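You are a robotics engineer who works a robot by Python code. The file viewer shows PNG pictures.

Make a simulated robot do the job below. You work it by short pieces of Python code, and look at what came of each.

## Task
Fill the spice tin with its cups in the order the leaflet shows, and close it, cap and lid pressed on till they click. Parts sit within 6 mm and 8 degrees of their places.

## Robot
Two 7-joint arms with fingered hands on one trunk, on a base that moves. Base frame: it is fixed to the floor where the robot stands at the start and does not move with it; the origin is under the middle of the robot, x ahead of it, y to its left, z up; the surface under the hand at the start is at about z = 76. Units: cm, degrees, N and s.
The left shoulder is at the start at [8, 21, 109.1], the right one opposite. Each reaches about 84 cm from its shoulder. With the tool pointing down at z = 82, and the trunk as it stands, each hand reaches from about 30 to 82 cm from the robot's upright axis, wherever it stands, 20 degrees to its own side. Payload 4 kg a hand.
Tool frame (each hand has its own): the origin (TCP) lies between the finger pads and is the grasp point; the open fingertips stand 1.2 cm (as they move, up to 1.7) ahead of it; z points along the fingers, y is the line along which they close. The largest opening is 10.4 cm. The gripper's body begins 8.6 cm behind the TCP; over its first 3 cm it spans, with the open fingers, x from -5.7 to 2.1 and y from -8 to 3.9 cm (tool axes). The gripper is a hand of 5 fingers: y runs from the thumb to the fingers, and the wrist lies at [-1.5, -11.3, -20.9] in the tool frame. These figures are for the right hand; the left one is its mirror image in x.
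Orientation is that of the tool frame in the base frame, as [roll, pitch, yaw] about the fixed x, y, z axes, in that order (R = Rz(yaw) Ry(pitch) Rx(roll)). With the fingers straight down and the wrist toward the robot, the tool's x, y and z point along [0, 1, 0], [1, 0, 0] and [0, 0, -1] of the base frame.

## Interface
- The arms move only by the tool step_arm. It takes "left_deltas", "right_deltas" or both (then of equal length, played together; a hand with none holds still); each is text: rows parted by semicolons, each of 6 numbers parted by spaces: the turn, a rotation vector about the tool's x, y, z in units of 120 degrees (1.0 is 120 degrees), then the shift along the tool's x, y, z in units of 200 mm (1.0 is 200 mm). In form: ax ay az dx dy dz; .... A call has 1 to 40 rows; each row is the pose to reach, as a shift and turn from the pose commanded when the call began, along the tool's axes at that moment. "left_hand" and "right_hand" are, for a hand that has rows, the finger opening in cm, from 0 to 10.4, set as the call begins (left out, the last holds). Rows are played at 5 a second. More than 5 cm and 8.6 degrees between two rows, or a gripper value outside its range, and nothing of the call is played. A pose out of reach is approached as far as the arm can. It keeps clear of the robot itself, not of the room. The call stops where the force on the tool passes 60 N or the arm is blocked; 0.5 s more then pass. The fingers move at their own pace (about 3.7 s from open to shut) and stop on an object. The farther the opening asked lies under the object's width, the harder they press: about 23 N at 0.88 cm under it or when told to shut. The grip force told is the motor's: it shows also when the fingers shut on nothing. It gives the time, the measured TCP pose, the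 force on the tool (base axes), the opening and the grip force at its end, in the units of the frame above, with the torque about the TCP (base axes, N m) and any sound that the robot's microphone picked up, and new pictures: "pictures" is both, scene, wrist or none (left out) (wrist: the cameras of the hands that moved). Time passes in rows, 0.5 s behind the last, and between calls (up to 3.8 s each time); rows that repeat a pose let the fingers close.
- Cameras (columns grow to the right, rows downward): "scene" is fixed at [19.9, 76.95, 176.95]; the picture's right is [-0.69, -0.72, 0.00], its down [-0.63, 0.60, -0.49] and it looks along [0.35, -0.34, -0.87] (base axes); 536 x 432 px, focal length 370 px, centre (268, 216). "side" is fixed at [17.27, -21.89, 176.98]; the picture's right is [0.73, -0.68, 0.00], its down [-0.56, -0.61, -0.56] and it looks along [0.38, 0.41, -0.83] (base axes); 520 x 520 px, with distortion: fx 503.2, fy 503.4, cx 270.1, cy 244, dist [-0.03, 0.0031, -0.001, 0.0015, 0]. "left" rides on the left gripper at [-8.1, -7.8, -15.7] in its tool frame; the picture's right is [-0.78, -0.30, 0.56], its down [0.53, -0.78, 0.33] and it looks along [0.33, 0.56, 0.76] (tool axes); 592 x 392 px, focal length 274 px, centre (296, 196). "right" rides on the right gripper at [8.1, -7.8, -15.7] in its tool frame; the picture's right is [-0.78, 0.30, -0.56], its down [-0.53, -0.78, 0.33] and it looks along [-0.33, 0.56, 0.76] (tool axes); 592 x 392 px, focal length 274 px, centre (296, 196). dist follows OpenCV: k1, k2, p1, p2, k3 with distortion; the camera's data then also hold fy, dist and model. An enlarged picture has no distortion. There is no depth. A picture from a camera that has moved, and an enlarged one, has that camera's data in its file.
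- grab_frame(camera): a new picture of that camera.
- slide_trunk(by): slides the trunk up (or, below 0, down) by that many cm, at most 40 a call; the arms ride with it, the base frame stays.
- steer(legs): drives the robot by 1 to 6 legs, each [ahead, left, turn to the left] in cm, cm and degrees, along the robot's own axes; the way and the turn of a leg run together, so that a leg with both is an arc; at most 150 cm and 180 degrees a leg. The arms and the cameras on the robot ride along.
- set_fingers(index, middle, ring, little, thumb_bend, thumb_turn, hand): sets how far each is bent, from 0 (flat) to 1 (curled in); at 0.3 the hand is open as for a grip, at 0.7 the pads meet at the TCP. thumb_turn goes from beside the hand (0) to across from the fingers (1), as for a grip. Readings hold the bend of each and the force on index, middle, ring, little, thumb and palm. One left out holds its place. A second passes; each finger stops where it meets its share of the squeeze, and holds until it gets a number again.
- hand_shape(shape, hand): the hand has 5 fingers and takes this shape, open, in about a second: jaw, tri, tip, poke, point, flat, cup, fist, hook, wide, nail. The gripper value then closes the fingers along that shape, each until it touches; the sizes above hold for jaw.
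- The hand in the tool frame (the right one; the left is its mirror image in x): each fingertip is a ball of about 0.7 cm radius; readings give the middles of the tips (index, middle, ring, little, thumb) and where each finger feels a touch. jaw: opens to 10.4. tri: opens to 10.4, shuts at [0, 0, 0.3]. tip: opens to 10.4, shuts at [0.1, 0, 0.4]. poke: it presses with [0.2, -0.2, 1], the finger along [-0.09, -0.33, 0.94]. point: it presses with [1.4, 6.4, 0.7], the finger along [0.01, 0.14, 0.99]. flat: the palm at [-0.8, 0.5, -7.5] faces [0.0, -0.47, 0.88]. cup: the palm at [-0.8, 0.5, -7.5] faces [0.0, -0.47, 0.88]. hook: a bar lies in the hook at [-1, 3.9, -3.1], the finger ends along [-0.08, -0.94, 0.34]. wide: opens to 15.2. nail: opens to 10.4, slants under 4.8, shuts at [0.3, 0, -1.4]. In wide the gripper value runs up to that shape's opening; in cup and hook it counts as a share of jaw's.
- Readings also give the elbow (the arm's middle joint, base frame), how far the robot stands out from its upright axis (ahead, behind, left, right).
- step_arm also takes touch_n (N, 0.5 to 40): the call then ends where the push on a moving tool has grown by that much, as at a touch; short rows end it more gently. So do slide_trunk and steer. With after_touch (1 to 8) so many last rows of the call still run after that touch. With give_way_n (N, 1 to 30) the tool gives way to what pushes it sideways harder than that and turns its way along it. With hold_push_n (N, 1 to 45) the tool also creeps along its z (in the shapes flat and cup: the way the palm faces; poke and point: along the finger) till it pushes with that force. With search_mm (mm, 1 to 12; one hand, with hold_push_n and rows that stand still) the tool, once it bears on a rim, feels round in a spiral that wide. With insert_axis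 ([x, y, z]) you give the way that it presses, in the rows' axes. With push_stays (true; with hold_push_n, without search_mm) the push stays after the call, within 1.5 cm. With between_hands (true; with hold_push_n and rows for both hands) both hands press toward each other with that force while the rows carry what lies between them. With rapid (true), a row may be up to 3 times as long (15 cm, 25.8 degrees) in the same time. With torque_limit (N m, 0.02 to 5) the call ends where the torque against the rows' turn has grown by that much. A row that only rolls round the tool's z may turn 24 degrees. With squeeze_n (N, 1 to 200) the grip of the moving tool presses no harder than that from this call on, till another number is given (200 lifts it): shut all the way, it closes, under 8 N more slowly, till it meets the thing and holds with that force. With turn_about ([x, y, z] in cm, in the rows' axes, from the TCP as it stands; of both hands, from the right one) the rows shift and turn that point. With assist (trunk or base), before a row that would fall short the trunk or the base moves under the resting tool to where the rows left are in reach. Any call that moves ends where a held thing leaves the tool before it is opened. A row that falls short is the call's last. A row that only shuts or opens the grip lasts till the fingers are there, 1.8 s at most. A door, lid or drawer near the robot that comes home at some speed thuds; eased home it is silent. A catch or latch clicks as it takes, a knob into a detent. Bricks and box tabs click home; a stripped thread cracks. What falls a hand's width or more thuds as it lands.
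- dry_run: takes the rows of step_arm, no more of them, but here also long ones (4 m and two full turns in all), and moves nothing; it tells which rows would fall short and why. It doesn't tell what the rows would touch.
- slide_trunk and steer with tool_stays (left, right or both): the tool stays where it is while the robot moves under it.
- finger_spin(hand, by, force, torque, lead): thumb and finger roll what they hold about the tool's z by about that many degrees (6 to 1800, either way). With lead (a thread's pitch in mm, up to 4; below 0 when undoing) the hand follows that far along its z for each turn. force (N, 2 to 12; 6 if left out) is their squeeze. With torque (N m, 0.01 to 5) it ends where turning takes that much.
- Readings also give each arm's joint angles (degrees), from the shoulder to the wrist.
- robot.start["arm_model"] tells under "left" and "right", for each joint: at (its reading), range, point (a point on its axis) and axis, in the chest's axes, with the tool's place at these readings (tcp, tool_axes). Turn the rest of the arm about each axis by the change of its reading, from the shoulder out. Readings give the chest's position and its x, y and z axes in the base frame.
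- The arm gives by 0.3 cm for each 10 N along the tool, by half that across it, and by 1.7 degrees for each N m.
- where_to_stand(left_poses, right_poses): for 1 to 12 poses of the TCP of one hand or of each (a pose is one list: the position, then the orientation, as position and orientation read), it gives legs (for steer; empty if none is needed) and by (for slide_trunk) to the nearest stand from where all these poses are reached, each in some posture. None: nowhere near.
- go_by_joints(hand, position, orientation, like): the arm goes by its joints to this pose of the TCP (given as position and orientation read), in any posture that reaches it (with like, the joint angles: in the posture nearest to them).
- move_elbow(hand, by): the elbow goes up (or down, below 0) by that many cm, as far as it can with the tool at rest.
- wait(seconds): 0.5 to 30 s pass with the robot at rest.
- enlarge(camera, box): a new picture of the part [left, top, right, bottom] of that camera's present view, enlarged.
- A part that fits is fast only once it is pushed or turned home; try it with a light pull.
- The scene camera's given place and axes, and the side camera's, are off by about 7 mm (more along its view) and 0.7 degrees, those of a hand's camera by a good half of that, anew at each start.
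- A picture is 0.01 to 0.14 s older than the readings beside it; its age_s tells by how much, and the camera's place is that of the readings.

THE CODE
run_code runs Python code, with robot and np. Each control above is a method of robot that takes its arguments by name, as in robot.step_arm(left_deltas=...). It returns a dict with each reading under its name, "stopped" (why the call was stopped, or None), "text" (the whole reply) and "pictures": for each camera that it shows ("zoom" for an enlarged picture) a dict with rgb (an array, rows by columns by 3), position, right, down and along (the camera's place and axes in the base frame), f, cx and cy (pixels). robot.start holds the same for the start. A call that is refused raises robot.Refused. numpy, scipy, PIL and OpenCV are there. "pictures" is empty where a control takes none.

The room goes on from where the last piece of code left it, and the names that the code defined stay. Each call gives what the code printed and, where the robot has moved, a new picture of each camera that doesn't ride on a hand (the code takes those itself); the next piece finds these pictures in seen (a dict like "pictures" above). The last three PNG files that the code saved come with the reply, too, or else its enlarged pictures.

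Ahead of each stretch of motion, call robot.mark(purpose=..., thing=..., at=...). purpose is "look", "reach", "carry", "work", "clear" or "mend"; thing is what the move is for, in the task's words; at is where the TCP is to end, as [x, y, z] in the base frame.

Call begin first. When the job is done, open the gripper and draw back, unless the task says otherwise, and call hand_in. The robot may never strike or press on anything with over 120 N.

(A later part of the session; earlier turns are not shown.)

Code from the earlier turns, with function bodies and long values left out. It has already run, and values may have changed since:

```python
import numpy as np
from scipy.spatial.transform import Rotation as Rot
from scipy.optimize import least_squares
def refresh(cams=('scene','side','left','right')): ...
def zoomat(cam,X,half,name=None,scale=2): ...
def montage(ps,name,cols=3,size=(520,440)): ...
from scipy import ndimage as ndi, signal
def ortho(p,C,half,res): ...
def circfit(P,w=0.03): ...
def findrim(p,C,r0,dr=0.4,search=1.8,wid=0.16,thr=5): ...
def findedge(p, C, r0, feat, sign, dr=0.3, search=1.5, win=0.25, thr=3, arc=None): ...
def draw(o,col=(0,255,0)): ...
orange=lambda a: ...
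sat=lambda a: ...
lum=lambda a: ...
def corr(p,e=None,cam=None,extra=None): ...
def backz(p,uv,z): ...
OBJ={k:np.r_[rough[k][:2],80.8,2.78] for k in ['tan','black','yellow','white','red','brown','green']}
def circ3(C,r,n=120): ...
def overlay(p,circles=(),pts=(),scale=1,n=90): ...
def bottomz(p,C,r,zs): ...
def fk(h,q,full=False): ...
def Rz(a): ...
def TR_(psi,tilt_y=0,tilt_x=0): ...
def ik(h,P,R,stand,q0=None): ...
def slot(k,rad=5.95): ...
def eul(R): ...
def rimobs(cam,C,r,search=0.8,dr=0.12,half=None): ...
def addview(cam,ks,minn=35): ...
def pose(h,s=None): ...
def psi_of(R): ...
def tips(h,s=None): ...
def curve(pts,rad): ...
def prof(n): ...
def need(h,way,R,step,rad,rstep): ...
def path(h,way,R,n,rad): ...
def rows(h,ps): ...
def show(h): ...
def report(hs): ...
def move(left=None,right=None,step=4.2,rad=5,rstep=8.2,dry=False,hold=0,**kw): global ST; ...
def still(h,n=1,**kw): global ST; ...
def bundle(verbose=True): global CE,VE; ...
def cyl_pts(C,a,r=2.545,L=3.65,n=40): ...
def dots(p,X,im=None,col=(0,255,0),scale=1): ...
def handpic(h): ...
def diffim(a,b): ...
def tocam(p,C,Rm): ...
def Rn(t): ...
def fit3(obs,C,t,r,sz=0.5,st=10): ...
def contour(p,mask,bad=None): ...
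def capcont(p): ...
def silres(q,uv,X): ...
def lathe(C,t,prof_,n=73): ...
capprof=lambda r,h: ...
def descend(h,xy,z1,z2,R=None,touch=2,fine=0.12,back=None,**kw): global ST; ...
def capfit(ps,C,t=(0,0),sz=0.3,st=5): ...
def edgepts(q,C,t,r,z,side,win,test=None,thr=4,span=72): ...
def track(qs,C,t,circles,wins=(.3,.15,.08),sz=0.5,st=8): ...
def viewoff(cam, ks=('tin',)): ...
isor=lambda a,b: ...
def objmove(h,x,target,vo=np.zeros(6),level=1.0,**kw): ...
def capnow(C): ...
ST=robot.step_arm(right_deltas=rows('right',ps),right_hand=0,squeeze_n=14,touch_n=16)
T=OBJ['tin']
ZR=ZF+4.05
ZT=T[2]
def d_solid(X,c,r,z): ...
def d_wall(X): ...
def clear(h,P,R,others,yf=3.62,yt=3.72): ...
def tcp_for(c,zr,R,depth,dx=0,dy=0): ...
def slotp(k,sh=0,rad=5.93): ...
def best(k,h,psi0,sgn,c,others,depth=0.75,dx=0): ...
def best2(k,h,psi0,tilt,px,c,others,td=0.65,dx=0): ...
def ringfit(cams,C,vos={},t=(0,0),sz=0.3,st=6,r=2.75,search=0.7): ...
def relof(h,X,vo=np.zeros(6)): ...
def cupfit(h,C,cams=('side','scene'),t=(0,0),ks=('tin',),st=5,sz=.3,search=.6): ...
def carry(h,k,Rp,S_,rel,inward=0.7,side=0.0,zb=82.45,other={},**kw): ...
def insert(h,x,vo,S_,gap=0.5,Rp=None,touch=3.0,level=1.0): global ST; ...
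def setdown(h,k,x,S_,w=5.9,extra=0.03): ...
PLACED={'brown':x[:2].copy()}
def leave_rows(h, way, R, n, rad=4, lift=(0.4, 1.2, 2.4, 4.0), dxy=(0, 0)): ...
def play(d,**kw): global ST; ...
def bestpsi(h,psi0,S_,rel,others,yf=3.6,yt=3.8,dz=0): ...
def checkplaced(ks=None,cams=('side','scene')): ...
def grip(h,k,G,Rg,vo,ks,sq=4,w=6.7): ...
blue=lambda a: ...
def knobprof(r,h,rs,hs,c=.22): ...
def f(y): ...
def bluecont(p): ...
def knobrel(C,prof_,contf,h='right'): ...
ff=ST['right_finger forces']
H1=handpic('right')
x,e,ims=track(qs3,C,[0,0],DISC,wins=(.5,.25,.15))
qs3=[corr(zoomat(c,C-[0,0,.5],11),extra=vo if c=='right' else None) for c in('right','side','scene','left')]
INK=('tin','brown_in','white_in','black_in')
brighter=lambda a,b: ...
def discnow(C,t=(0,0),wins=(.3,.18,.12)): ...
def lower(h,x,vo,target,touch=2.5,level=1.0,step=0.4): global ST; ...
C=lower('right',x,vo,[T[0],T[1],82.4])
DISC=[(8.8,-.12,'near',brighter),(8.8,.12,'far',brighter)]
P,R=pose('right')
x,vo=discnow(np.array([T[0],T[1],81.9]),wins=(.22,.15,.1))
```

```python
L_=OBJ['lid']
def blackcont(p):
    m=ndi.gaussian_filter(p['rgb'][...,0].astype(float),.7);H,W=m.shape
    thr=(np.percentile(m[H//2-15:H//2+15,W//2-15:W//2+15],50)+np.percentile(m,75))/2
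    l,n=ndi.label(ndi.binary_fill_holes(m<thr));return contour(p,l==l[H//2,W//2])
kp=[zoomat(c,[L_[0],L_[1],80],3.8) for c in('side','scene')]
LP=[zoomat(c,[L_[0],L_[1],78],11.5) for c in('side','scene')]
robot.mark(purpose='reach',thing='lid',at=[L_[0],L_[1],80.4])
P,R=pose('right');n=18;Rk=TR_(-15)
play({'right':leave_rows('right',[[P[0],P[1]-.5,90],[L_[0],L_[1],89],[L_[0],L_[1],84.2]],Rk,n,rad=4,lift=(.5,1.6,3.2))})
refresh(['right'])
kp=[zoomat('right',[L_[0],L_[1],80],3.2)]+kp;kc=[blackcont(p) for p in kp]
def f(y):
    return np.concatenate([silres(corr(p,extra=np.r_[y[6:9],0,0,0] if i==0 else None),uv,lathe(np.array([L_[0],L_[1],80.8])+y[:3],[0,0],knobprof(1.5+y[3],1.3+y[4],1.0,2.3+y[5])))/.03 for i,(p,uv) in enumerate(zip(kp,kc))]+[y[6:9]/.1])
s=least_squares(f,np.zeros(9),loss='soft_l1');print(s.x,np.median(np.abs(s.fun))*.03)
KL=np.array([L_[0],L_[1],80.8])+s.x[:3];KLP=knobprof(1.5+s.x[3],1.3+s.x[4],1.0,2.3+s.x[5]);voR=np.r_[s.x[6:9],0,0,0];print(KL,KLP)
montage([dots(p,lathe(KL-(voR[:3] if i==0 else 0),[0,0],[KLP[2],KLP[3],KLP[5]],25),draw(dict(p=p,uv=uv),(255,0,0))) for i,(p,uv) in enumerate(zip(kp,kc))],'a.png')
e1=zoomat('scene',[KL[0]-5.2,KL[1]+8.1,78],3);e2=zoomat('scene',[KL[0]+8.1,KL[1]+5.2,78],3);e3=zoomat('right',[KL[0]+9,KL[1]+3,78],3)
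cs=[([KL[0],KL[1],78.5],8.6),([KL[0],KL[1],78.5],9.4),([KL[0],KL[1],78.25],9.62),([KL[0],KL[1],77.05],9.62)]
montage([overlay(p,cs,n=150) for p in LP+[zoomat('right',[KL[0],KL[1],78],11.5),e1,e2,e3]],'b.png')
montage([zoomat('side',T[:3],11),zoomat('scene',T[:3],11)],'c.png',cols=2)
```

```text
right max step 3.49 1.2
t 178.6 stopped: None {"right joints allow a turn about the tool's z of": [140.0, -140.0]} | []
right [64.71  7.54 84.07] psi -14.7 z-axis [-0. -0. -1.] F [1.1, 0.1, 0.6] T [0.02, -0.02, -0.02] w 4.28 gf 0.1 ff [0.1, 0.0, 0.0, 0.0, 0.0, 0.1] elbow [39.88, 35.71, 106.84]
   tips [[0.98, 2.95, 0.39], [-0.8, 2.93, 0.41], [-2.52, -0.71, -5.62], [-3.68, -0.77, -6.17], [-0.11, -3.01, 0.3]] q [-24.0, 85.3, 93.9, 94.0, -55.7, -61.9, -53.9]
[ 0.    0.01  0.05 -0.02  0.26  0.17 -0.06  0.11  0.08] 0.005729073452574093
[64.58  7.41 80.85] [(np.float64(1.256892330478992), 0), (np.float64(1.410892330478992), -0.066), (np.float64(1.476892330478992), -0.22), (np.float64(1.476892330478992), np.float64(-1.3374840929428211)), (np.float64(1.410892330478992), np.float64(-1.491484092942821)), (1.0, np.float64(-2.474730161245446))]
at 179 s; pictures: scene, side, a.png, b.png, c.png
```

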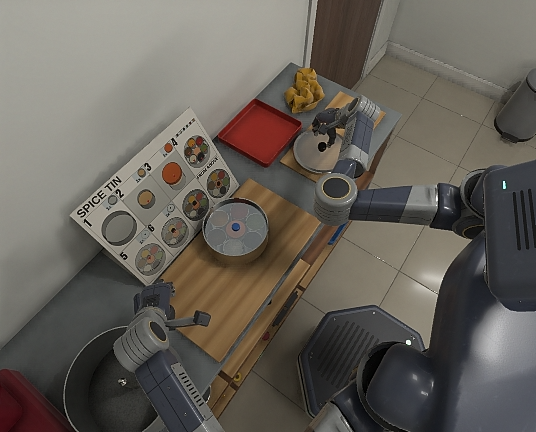

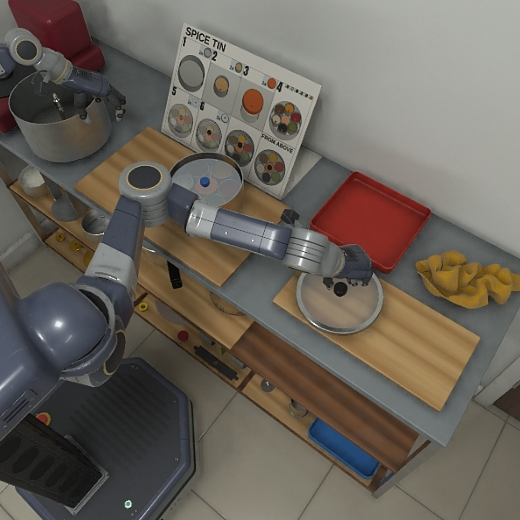

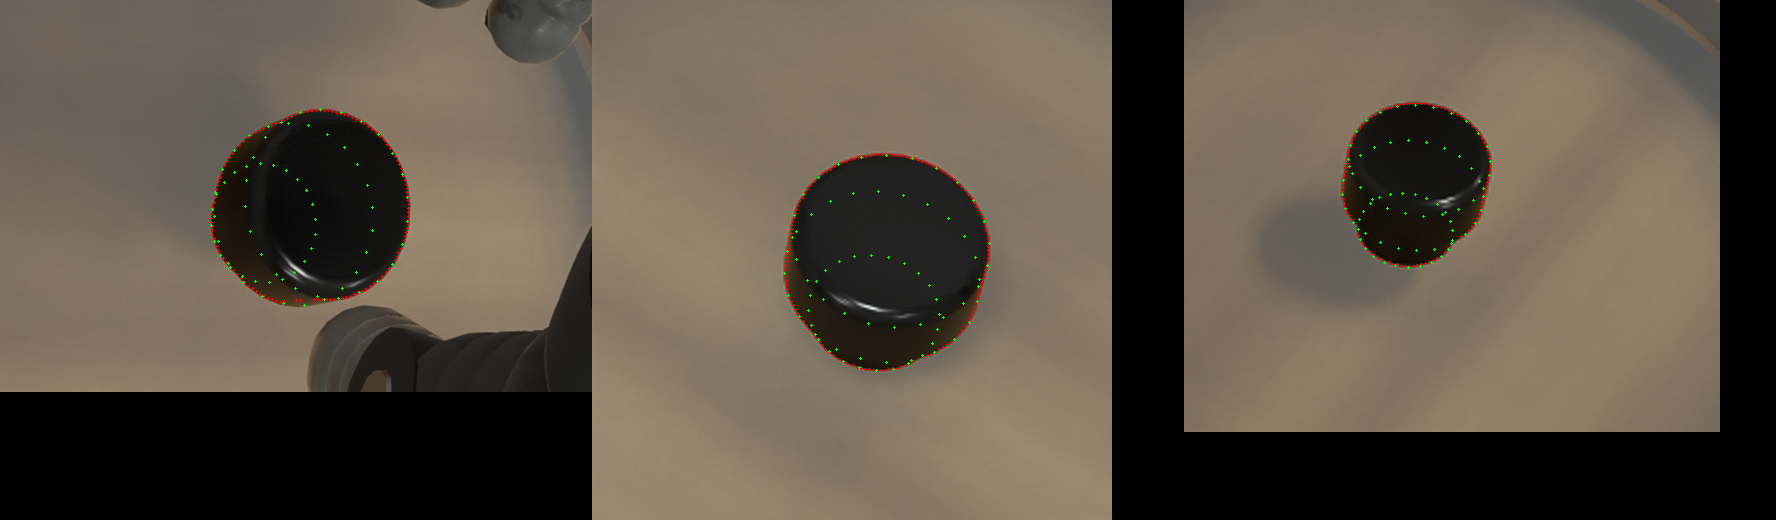

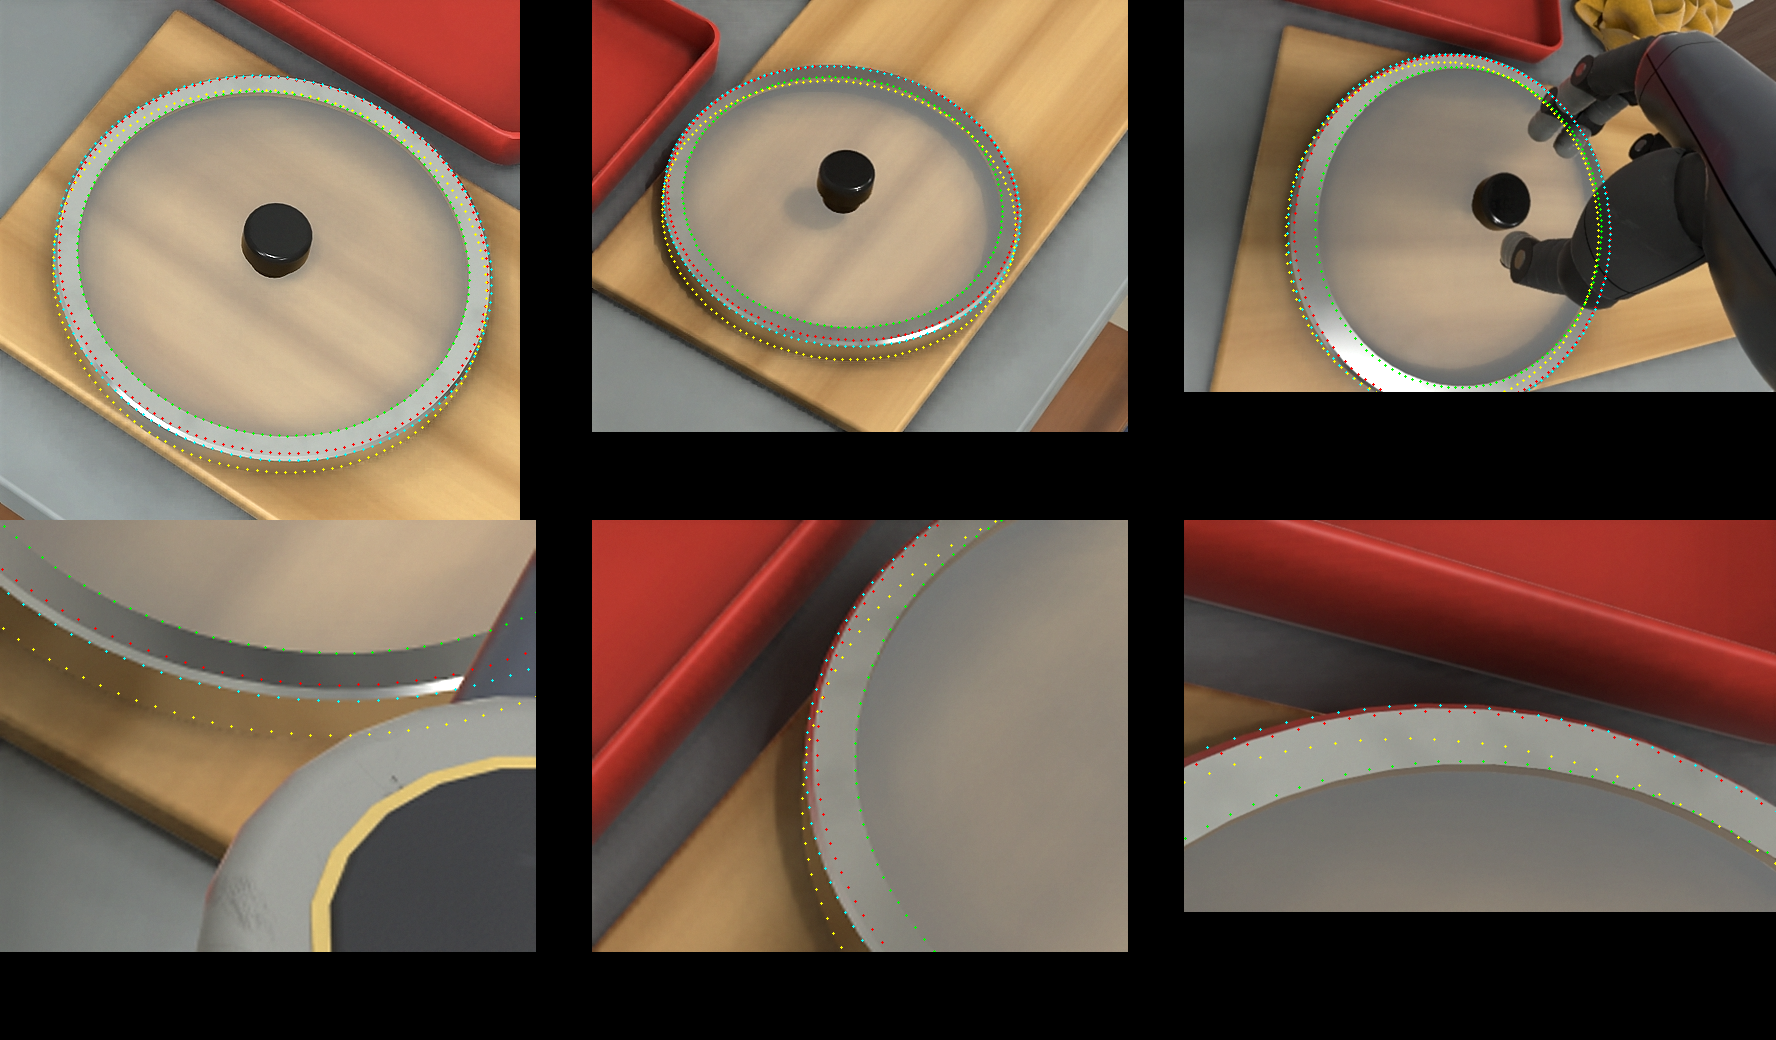

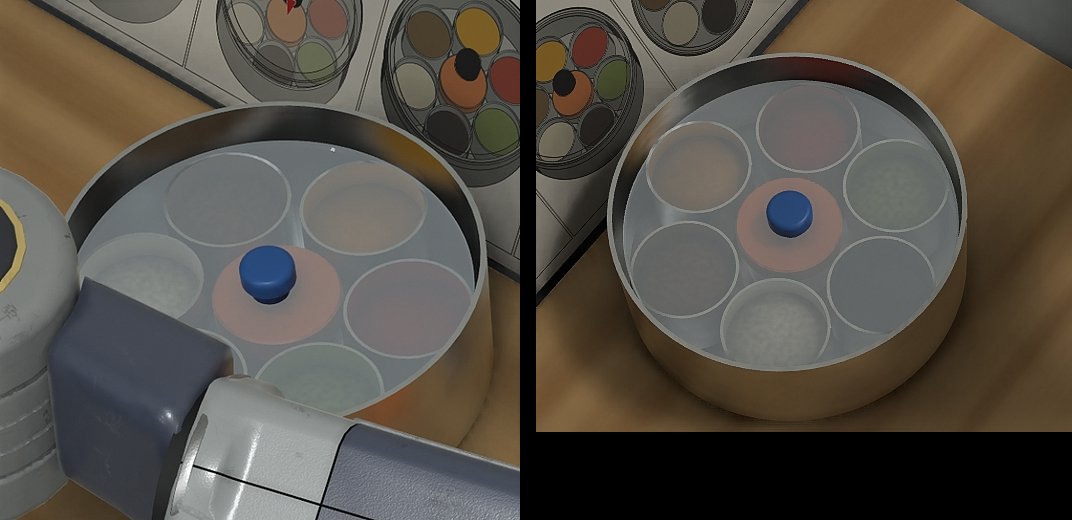

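```python
G=KL+[0,0,-0.48]-0.1*Rk[:,1]
move(right=([G-voR[:3]],Rk),step=1.3)
c,im=knobrel(KL,KLP,blackcont);rk=relof('right',c);print(c,rk)
p=zoomat('right',[KL[0],KL[1],78],11);o=findedge(corr(p),[KL[0],KL[1],78.5],8.57,sat,-1,search=0,win=.4,thr=1.5);rk2=relof('right',np.r_[o['q'][:2],KL[2]]);print(o['q'],o['n'],rk2)
montage([im,draw(o)],'b.png',cols=2)
assert np.abs(rk[:2]-rk2[:2]).max()<.25 and np.abs(rk[:2]).max()<.5
P,R=pose('right');d=(rk+rk2)/2
move(right=([P+R@np.array([d[0],d[1]-.03,0])],None),right_hand=0,squeeze_n=9,hold=5)
H0=handpic('right')
ff=ST['right_finger forces'];assert min(ff[0],ff[1])>2 and ff[4]>5.5
robot.mark(purpose='carry',thing='lid',at=[T[0],T[1],86.3])
P,R=pose('right');move(right=([P+[0,0,1.5]],None),step=0.7)
H1=handpic('right');refresh(['right'])
P,R=pose('right');C=P+R@[0,-.05,3.3]
LID=[(8.57,1.45,'near',None),(9.62,1.2,'near',None),(9.6,1.22,'far',None),(9.62,0,'near',None)]
qs3=[corr(zoomat(c,C+[0,0,1],11.5)) for c in('right','side','scene')]
x,e,ims=track(qs3,C,[0,0],LID,wins=(.4,.2,.12));print('lid',x,e,relof('right',x));rell=relof('right',x)
montage(ims+[H1,diffim(H0,H1)],'a.png')
```

```text
t 179.9 stopped: None {"right joints allow a turn about the tool's z of": [150.0, -140.0]} | []
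right [64.53  7.08 80.37] psi -15.2 z-axis [-0. -0. -1.] F [0.3, 0.4, 0.7] T [0.02, 0.01, 0.05] w 4.28 gf 0.1 ff [0.0, 0.0, 0.0, 0.0, 0.0, 0.0] elbow [40.14, 35.37, 105.16]
   tips [[0.98, 2.95, 0.39], [-0.8, 2.93, 0.41], [-2.52, -0.71, -5.62], [-3.68, -0.77, -6.17], [-0.11, -3.01, 0.3]] q [-23.5, 81.4, 97.9, 92.9, -50.7, -58.5, -55.9]
[64.64  7.18 80.61] [ 0.13  0.08 -0.24]
[64.57  7.31  8.52] 52 [ 0.23 -0.03 -0.48]
t 181.6 stopped: None {'left_mean force': [-0.27, -0.3, -0.02], 'right_mean force': [0.03, 0.33, 0.19], 'right_touch': [[0.72, 1.31, 0.5], [-0.65, 1.22, 0.43], None, None, [0.02, -1.55, 0.28]], "right joints allow a turn about the tool's z of": [150.0, -140.0]} | []
right [64.65  7.35 80.46] psi -15.2 z-axis [-0. -0. -1.] F [-0.5, 0.4, 0.5] T [-0.02, 0.0, 0.01] w 2.16 gf 6.8 ff [4.3, 2.0, 0.0, 0.0, 6.8, 0.1] elbow [39.97, 35.24, 105.08]
   tips [[0.87, 1.67, 0.38], [-0.87, 1.72, 0.41], [-2.55, -0.71, -6.03], [-3.63, -0.8, -6.63], [0.0, -1.97, 0.34]] q [-23.7, 81.3, 97.9, 92.7, -50.8, -58.3, -55.5]
Traceback (most recent call last):
  File "code83", line 10, in <module>
    ff=ST['right_finger forces'];assert min(ff[0],ff[1])>2 and ff[4]>5.5
                                        ^^^^^^^^^^^^^^^^^^^^^^^^^^^^^^^^
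AssertionError
at 182 s; pictures: scene, side, b.png
```

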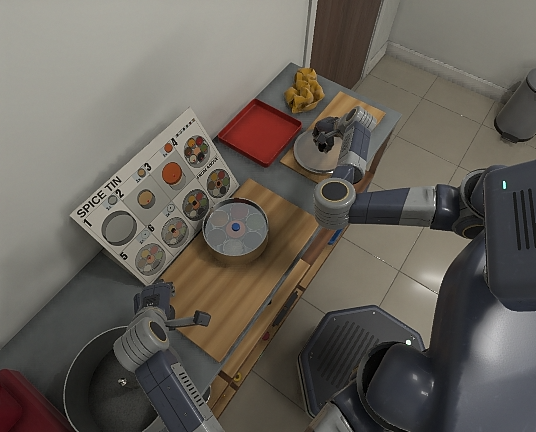

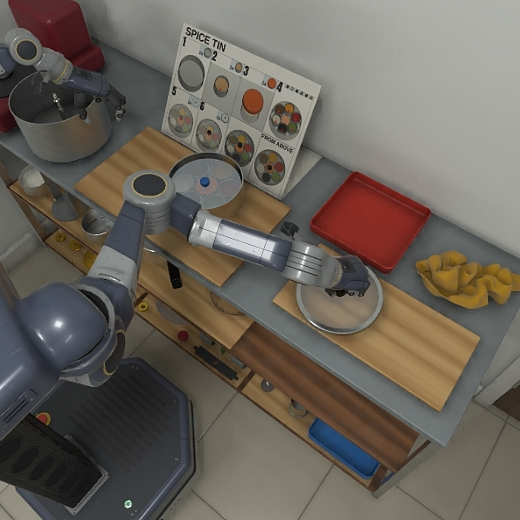

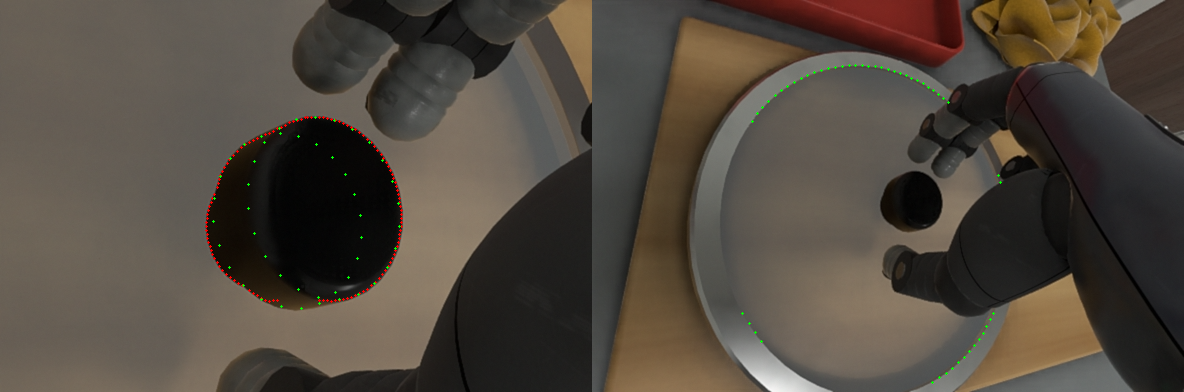

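```python
robot.mark(purpose='carry',thing='lid',at=[T[0],T[1],86.3])
P,R=pose('right');move(right=([P+[0,0,1.5]],None),step=0.6)
H1=handpic('right');refresh(['right'])
P,R=pose('right');C=P+R@[0,-.05,3.4]
LID=[(8.57,1.45,'near',None),(9.6,1.22,'far',None),(9.62,0,'near',None)]
qs3=[corr(zoomat(c,C+[0,0,1],11.5)) for c in('right','side','scene')]
x,e,ims=track(qs3,C,[0,0],LID,wins=(.4,.2,.12));print('lid',x,e,relof('right',x));rell=relof('right',x)
montage(ims+[H1,diffim(H0,H1)],'a.png')
```

```text
t 183.4 stopped: None {'right_touch': [[0.73, 1.31, 0.5], [-0.78, 1.39, 0.42], None, None, [-0.08, -1.48, 0.32]], "right joints allow a turn about the tool's z of": [150.0, -140.0]} | []
right [64.65  7.25 81.81] psi -15.2 z-axis [-0. -0. -1.] F [-0.4, 0.5, -2.0] T [0.01, -0.02, 0.01] w 1.97 gf 9.4 ff [5.6, 3.4, 0.0, 0.1, 8.9, 0.0] elbow [39.99, 35.9, 105.68]
   tips [[0.87, 1.67, 0.38], [-0.87, 1.72, 0.41], [-2.58, -0.51, -6.66], [-3.72, -0.59, -6.97], [-0.11, -2.02, 0.34]] q [-23.7, 82.7, 96.2, 93.2, -52.7, -59.8, -54.7]
lid [64.61  7.22 78.49  0.07  0.81] 0.0346090568610089 [-0.02 -0.03  3.32]
at 183 s; pictures: scene, side, a.png
```

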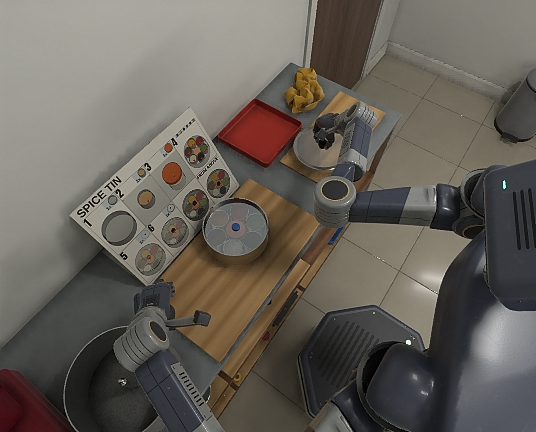

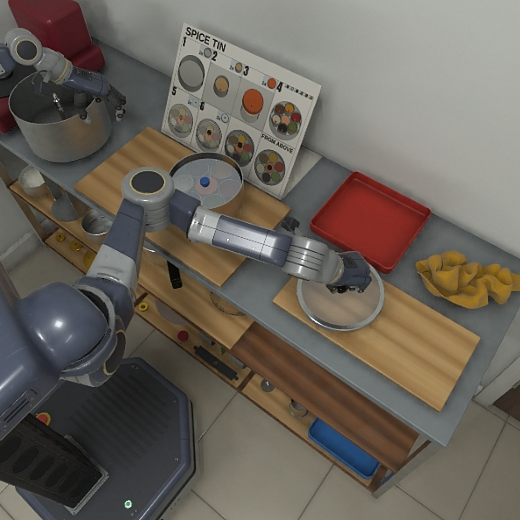

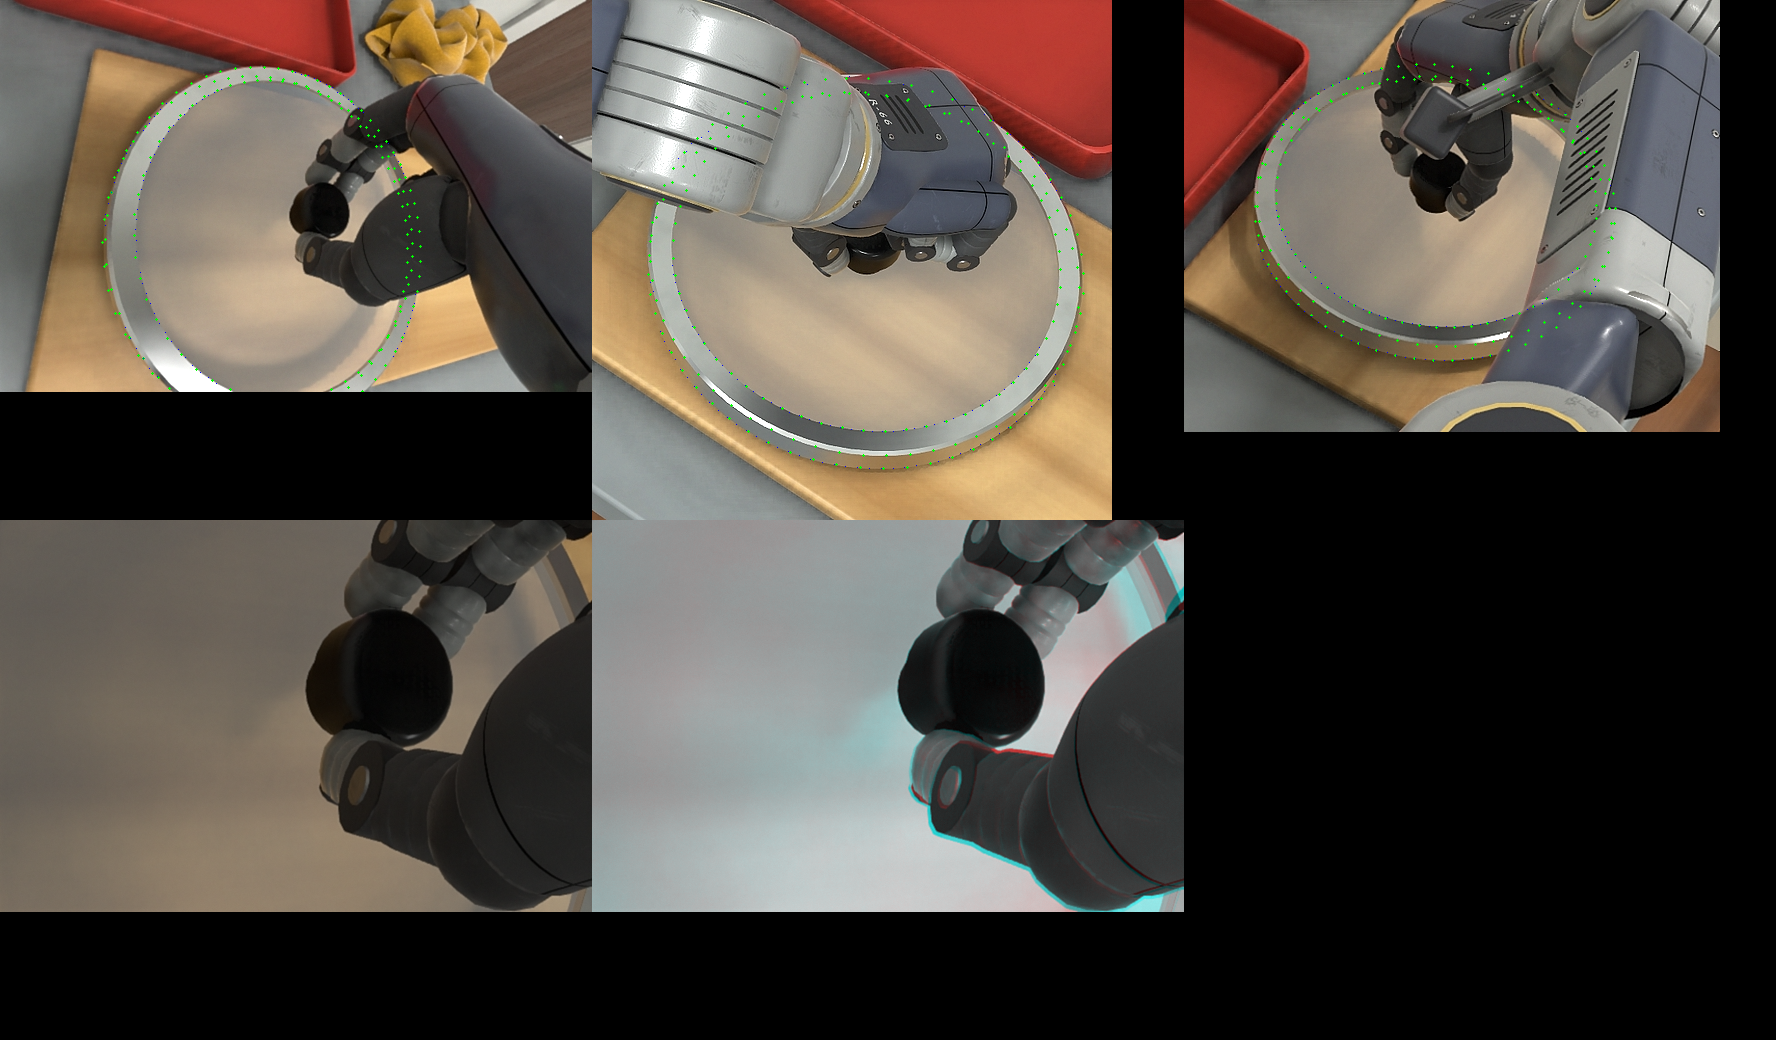

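```python
P,R=pose('right');Rl=Rz(0-psi_of(R))@Rn(x[3:]*.6).T@R
E=np.r_[T[:2],ZT+1.2]-Rl@rell
mv=dict(right=([[P[0],P[1],91],[E[0],E[1],91],E],Rl),step=3.2,rad=[5,2.0])
r=move(**mv,dry=True);assert 'every row is in reach' in r['text']
move(**mv)
P,R=pose('right')
def lidnow(C,t=(0,0),wins=(.35,.18,.1),cams=('side','scene')):
    qs3=[corr(zoomat(c,C+[0,0,.5],10.6)) for c in cams]
    x,e,ims=track(qs3,C,t,LID,wins=wins);print('lid',x,round(e,3),relof('right',x),'tin',T)
    refresh(['left','right']);qr=corr(zoomat('right',C+[0,0,.5],11));xr,e,imr=track([qr],x[:3],x[3:],LID,wins=wins);print('  by hand camera',xr,round(e,3))
    ql=zoomat('left',C,11)
    montage(ims+imr+[dots(ql,lathe(x[:3],x[3:],[(9.62,0)],61))],'a.png',cols=2);return x
LID=[(8.57,1.45,'near',None),(8.57,1.4,'far',None),(9.6,1.22,'far',None),(9.62,0,'near',None)]
x0_,e,_=track([corr(p) for p in LP],[KL[0],KL[1],77.05],[0,0],LID,wins=(.2,.1));print('lid at rest',x0_,e,KL)
x=lidnow(P+R@rell)
```

```text
dry 19 every row is in reach
right fingertips at the last pose, as now bent (base frame): [[62.4, 50.2, 88.3], [62.4, 48.4, 88.3], [60.2, 46.7, 95.3], [60.1, 45.5, 95.7], [58.7, 49.2, 88.4]]
t 188.4 stopped: None {'right_touch': [[0.74, 1.37, 0.53], [-0.62, 1.34, 0.42], None, None, [-0.03, -1.5, 0.38]], "right joints allow a turn about the tool's z of": [80.0, -140.0]} | []
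right [60.77 49.24 88.79] psi 0.2 z-axis [-0.    0.01 -1.  ] F [-0.5, 0.1, -2.8] T [-0.02, -0.02, -0.02] w 1.98 gf 8.9 ff [5.6, 3.4, 0.1, 0.1, 8.8, 0.0] elbow [19.26, 47.22, 106.17]
   tips [[0.87, 1.67, 0.38], [-0.87, 1.72, 0.41], [-2.58, -0.51, -6.66], [-3.72, -0.59, -6.97], [-0.11, -2.02, 0.34]] q [-70.5, 84.6, 82.0, 77.9, -84.4, -59.6, 3.8]
lid at rest [64.59  7.4  77.03 -0.55  0.17] 0.023802266127225025 [64.58  7.41 80.85]
lid [60.7  49.25 85.23  0.08 -1.87] 0.018 [-0.04 -0.07  3.56] tin [60.82 49.23 83.96  9.17]
  by hand camera [60.68 49.18 85.21 -0.85 -0.94] 0.023
at 188 s; pictures: scene, side, a.png
```

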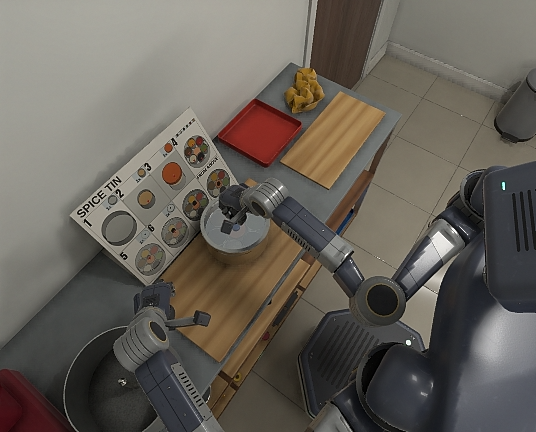

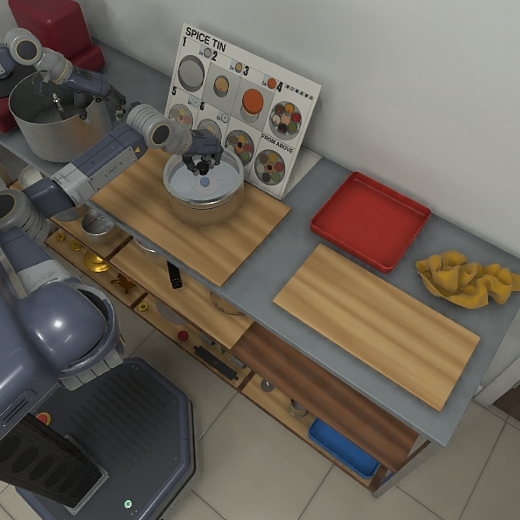

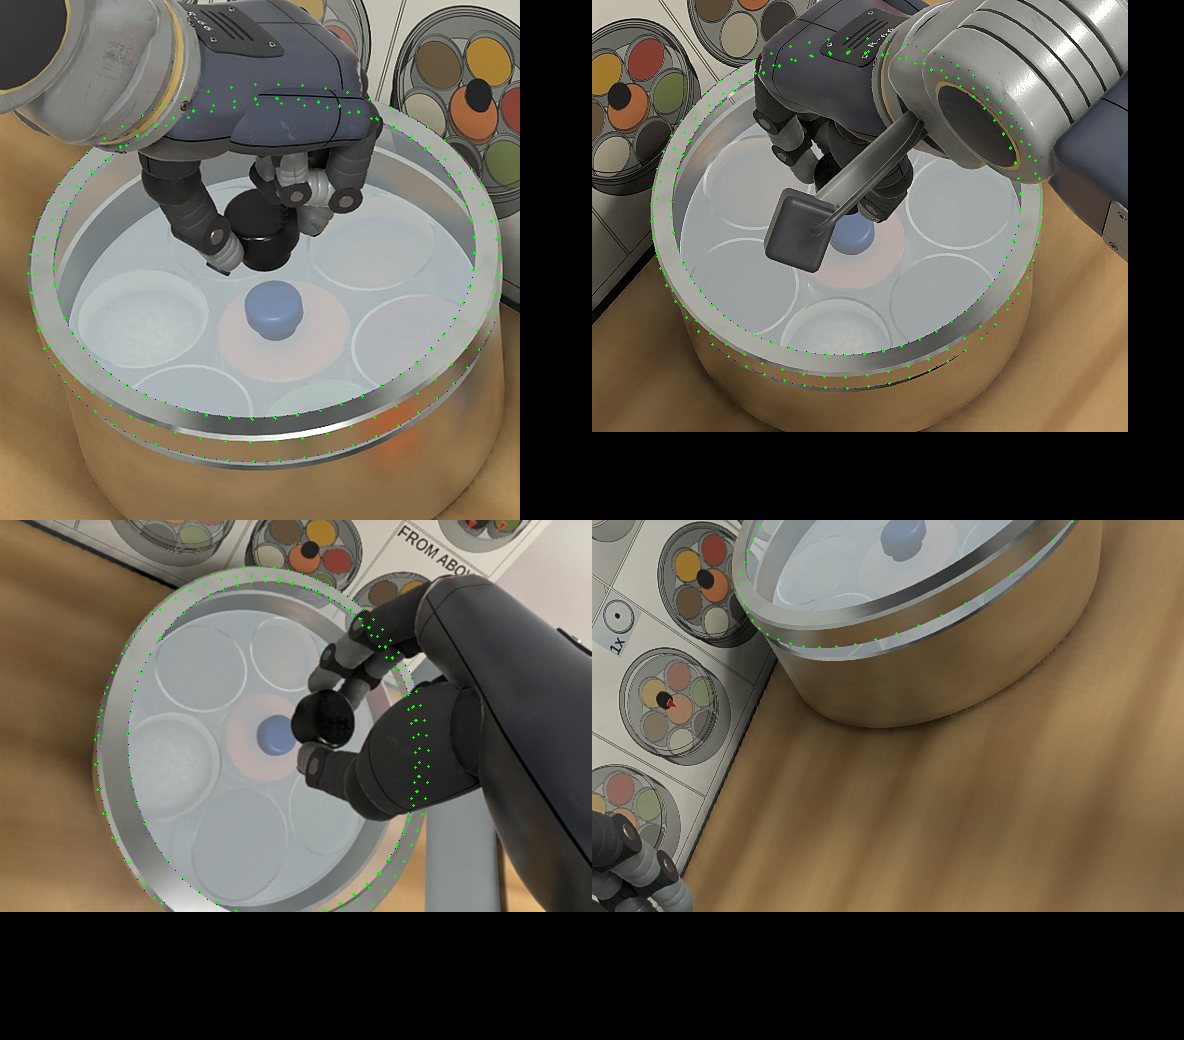

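```python
objmove('right',x,[T[0],T[1],84.28],level=.85,step=0.45)
x=lidnow(np.array([T[0],T[1],84.28]),wins=(.25,.15,.1))
```

```text
t 189.6 stopped: None {'right_touch': [[0.62, 1.25, 0.52], [-0.71, 1.32, 0.37], None, None, [-0.13, -1.47, 0.41]], "right joints allow a turn about the tool's z of": [80.0, -140.0]} | []
right [60.88 49.26 87.83] psi 0.2 z-axis [ 0.01 -0.01 -1.  ] F [-0.8, -0.5, -2.1] T [-0.03, 0.04, 0.02] w 1.98 gf 9.0 ff [5.6, 3.4, 0.0, 0.0, 8.8, 0.0] elbow [19.4, 47.16, 105.14]
   tips [[0.87, 1.67, 0.38], [-0.87, 1.72, 0.41], [-2.58, -0.51, -6.66], [-3.72, -0.59, -6.97], [-0.11, -2.02, 0.34]] q [-70.5, 83.1, 81.6, 76.3, -85.3, -59.3, 5.6]
lid [60.7  49.29 84.45  0.02 -0.1 ] 0.018 [ 0.07 -0.19  3.38] tin [60.82 49.23 83.96  9.17]
  by hand camera [60.65 49.28 84.39 -1.    0.63] 0.02
at 190 s; pictures: scene, side, a.png
```

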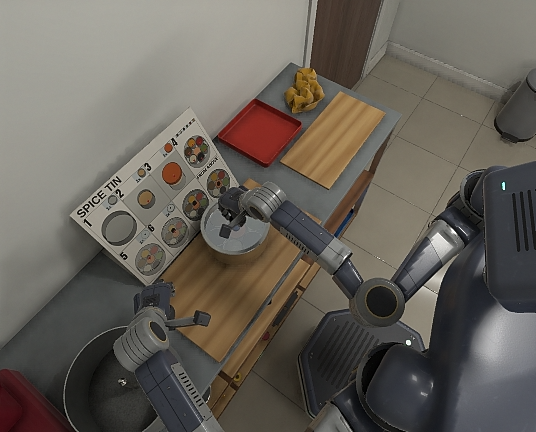

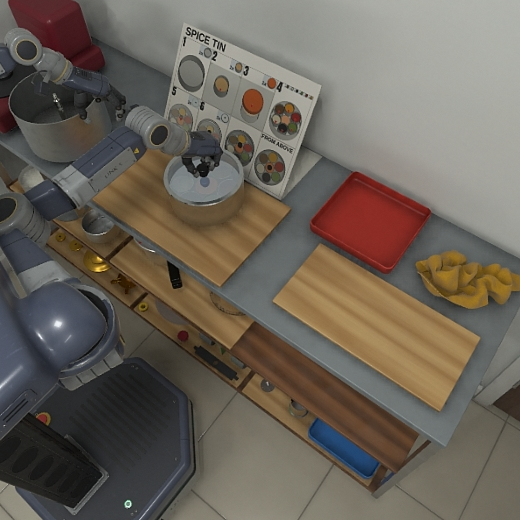

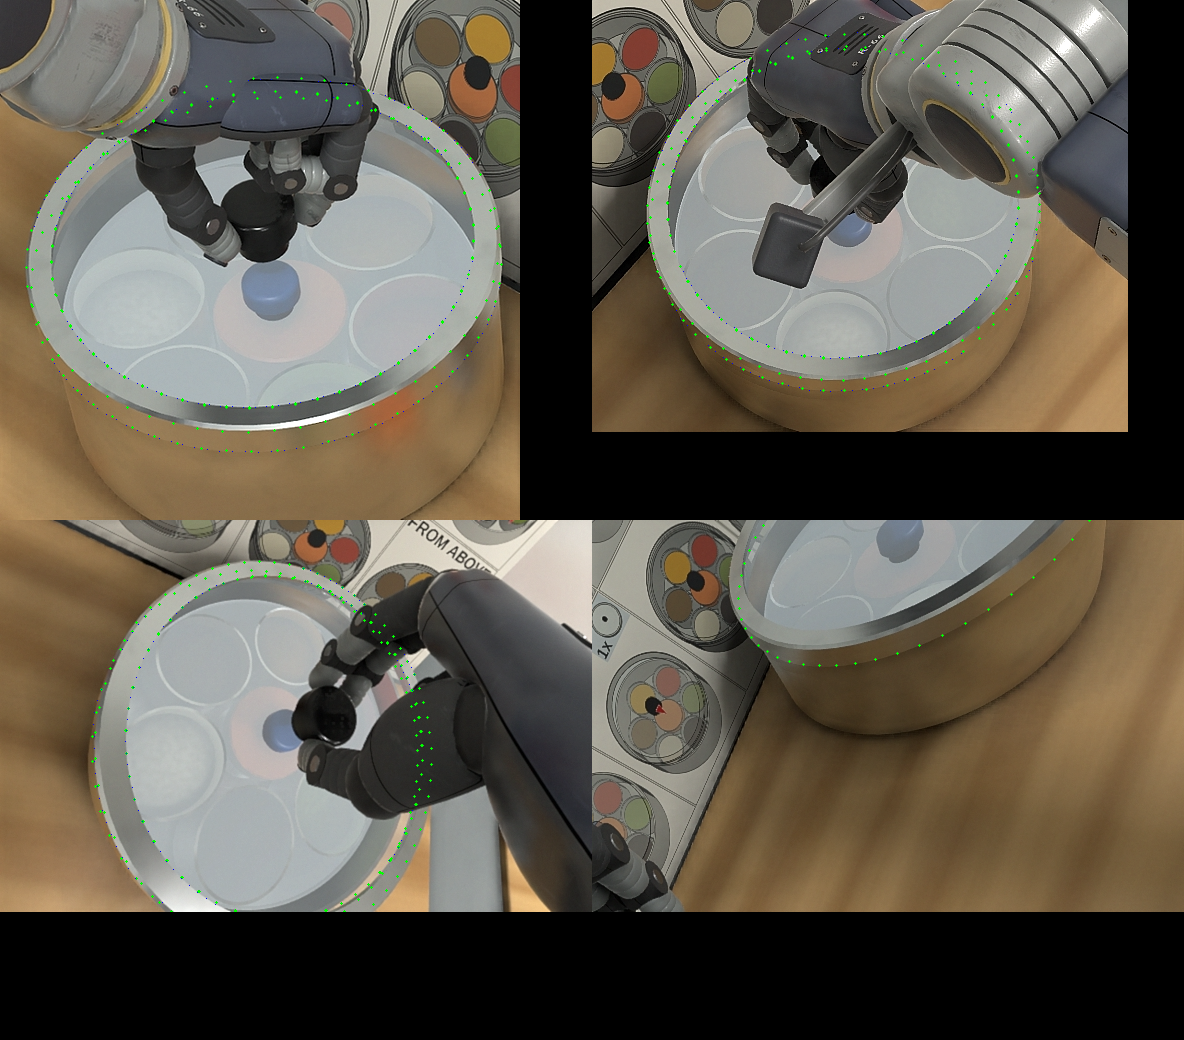

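```python
P,R=pose('right');xy=P[:2]+(T[:2]-x[:2])
descend('right',xy,P[2]-0.15,P[2]-1.75,touch=4.0,fine=0.13)
x=lidnow(np.array([T[0],T[1],84.45+ST['right_position'][2]-P[2]]))
```

```text
t 193.0 stopped: stopped in row 14 (right hand): the force on the tool changed by as much as was asked; the commanded pose now lies on the row's line, as far along as the tool got {'right_touch': [[0.7, 1.29, 0.5], [-0.72, 1.13, 0.42], None, None, [-0.07, -1.48, 0.48]], "right joints allow a turn about the tool's z of": [80.0, -140.0], 'stopped in row 14 (right hand)': "the force on the tool changed by as much as was asked; the commanded pose now lies on the row's line, as far along as the tool got"} | []
right [61.13 49.21 86.21] psi 0.3 z-axis [ 0.   -0.01 -1.  ] F [-0.4, -1.2, 0.4] T [-0.01, 0.0, 0.01] w 2.1 gf 8.8 ff [5.7, 3.9, 0.1, 0.1, 9.2, 0.1] elbow [19.54, 47.05, 104.38]
   tips [[0.87, 1.67, 0.38], [-0.87, 1.7, 0.28], [-2.58, -0.51, -6.66], [-3.72, -0.59, -6.97], [-0.11, -2.02, 0.34]] q [-70.2, 81.6, 83.0, 75.9, -84.3, -57.6, 5.8]
lid [60.87 49.3  82.9  -0.45 -0.45] 0.021 [ 0.14 -0.27  3.31] tin [60.82 49.23 83.96  9.17]
  by hand camera [60.83 49.23 82.94 -0.23  0.36] 0.011
at 193 s; pictures: scene, side, a.png
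```

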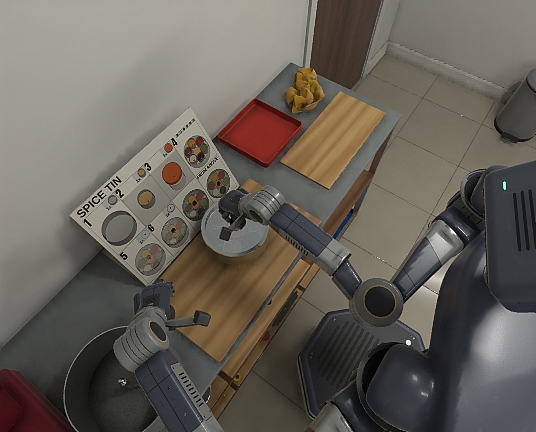

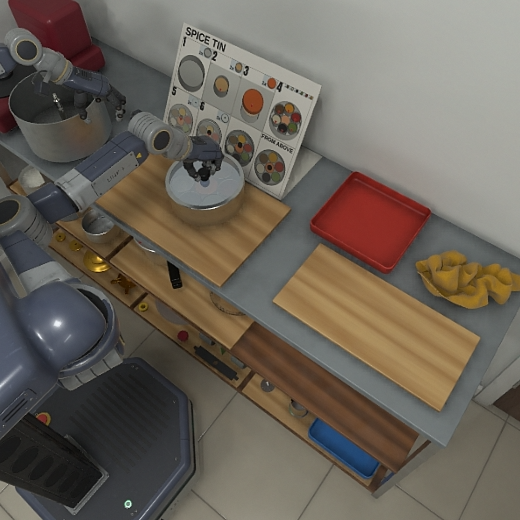

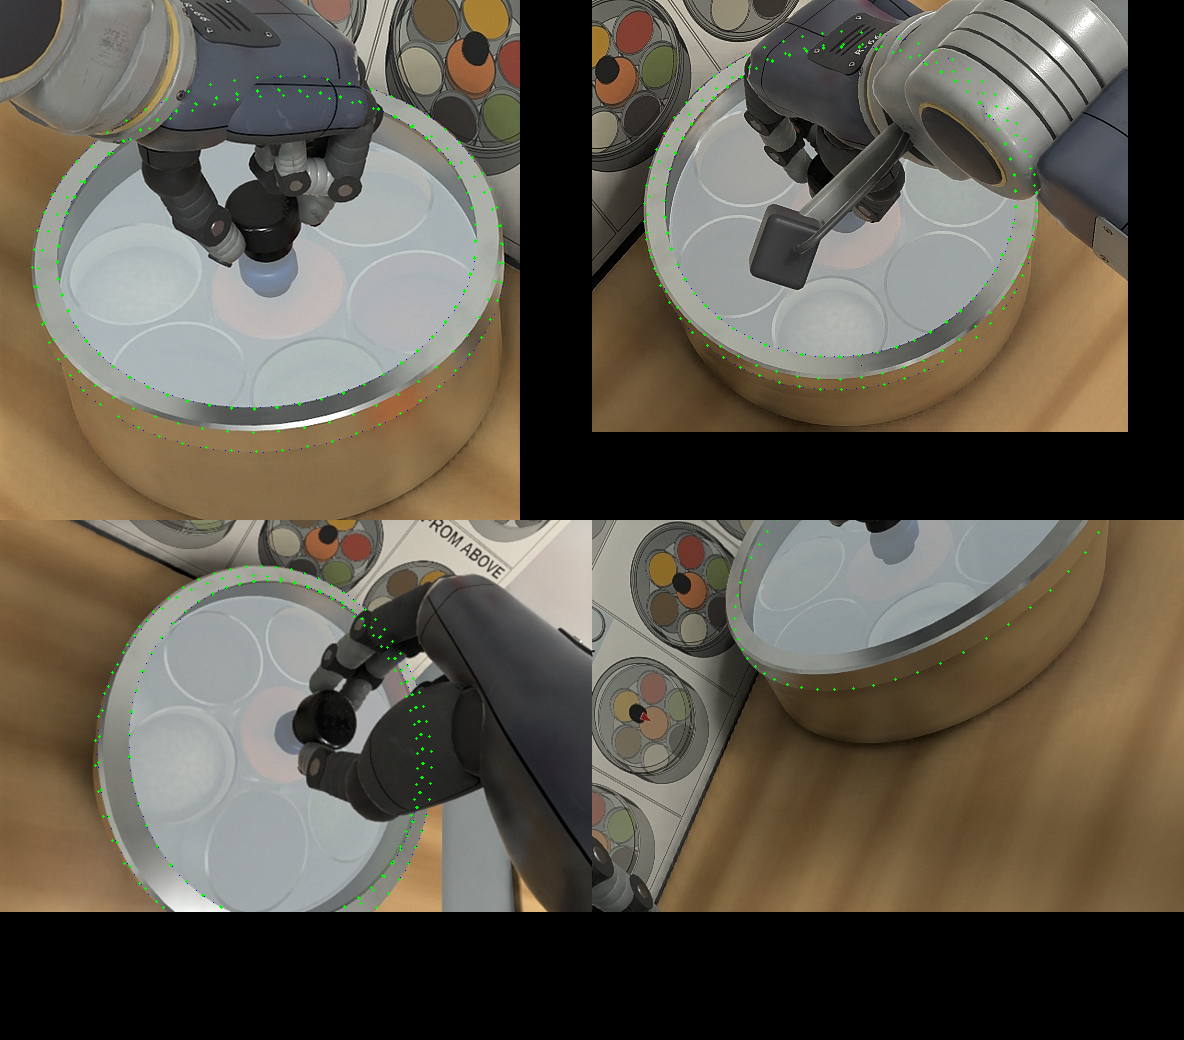

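```python
P,R=pose('right');ZP=P[2]
robot.mark(purpose='work',thing='lid',at=[P[0],P[1],P[2]-.4])
ps=[(P,R)]*3+[(P+[0,0,-0.125*i],R) for i in range(1,13)]
ST=robot.step_arm(right_deltas=rows('right',ps),right_hand=0,squeeze_n=20,touch_n=22);report(['right'])
x=lidnow(np.array([T[0],T[1],82.8]),wins=(.25,.15,.1))
```

```text
t 196.2 stopped: None {'right_touch': [[0.59, 1.31, 0.42], [-0.71, 1.19, 0.33], None, None, [-0.12, -1.54, 0.31]], "right joints allow a turn about the tool's z of": [80.0, -140.0], 'heard': 'snap'} | []
right [60.93 49.28 86.09] psi 0.1 z-axis [ 0.01 -0.01 -1.  ] F [-2.0, -0.4, 21.4] T [0.0, 0.07, -0.01] w 2.0 gf 19.8 ff [13.3, 10.1, 0.1, 0.0, 24.2, 0.1] elbow [19.37, 47.11, 104.18]
   tips [[0.75, 1.64, 0.43], [-0.89, 1.59, 0.34], [-2.5, -0.42, -6.52], [-3.72, -0.59, -6.97], [-0.11, -2.02, 0.34]] q [-70.0, 80.7, 82.9, 75.4, -83.8, -57.1, 6.3]
lid [60.85 49.27 82.77 -0.42 -0.51] 0.019 [ 0.03 -0.11  3.32] tin [60.82 49.23 83.96  9.17]
  by hand camera [60.91 49.14 82.66 -1.28  0.27] 0.021
at 196 s; pictures: scene, side, a.png
```

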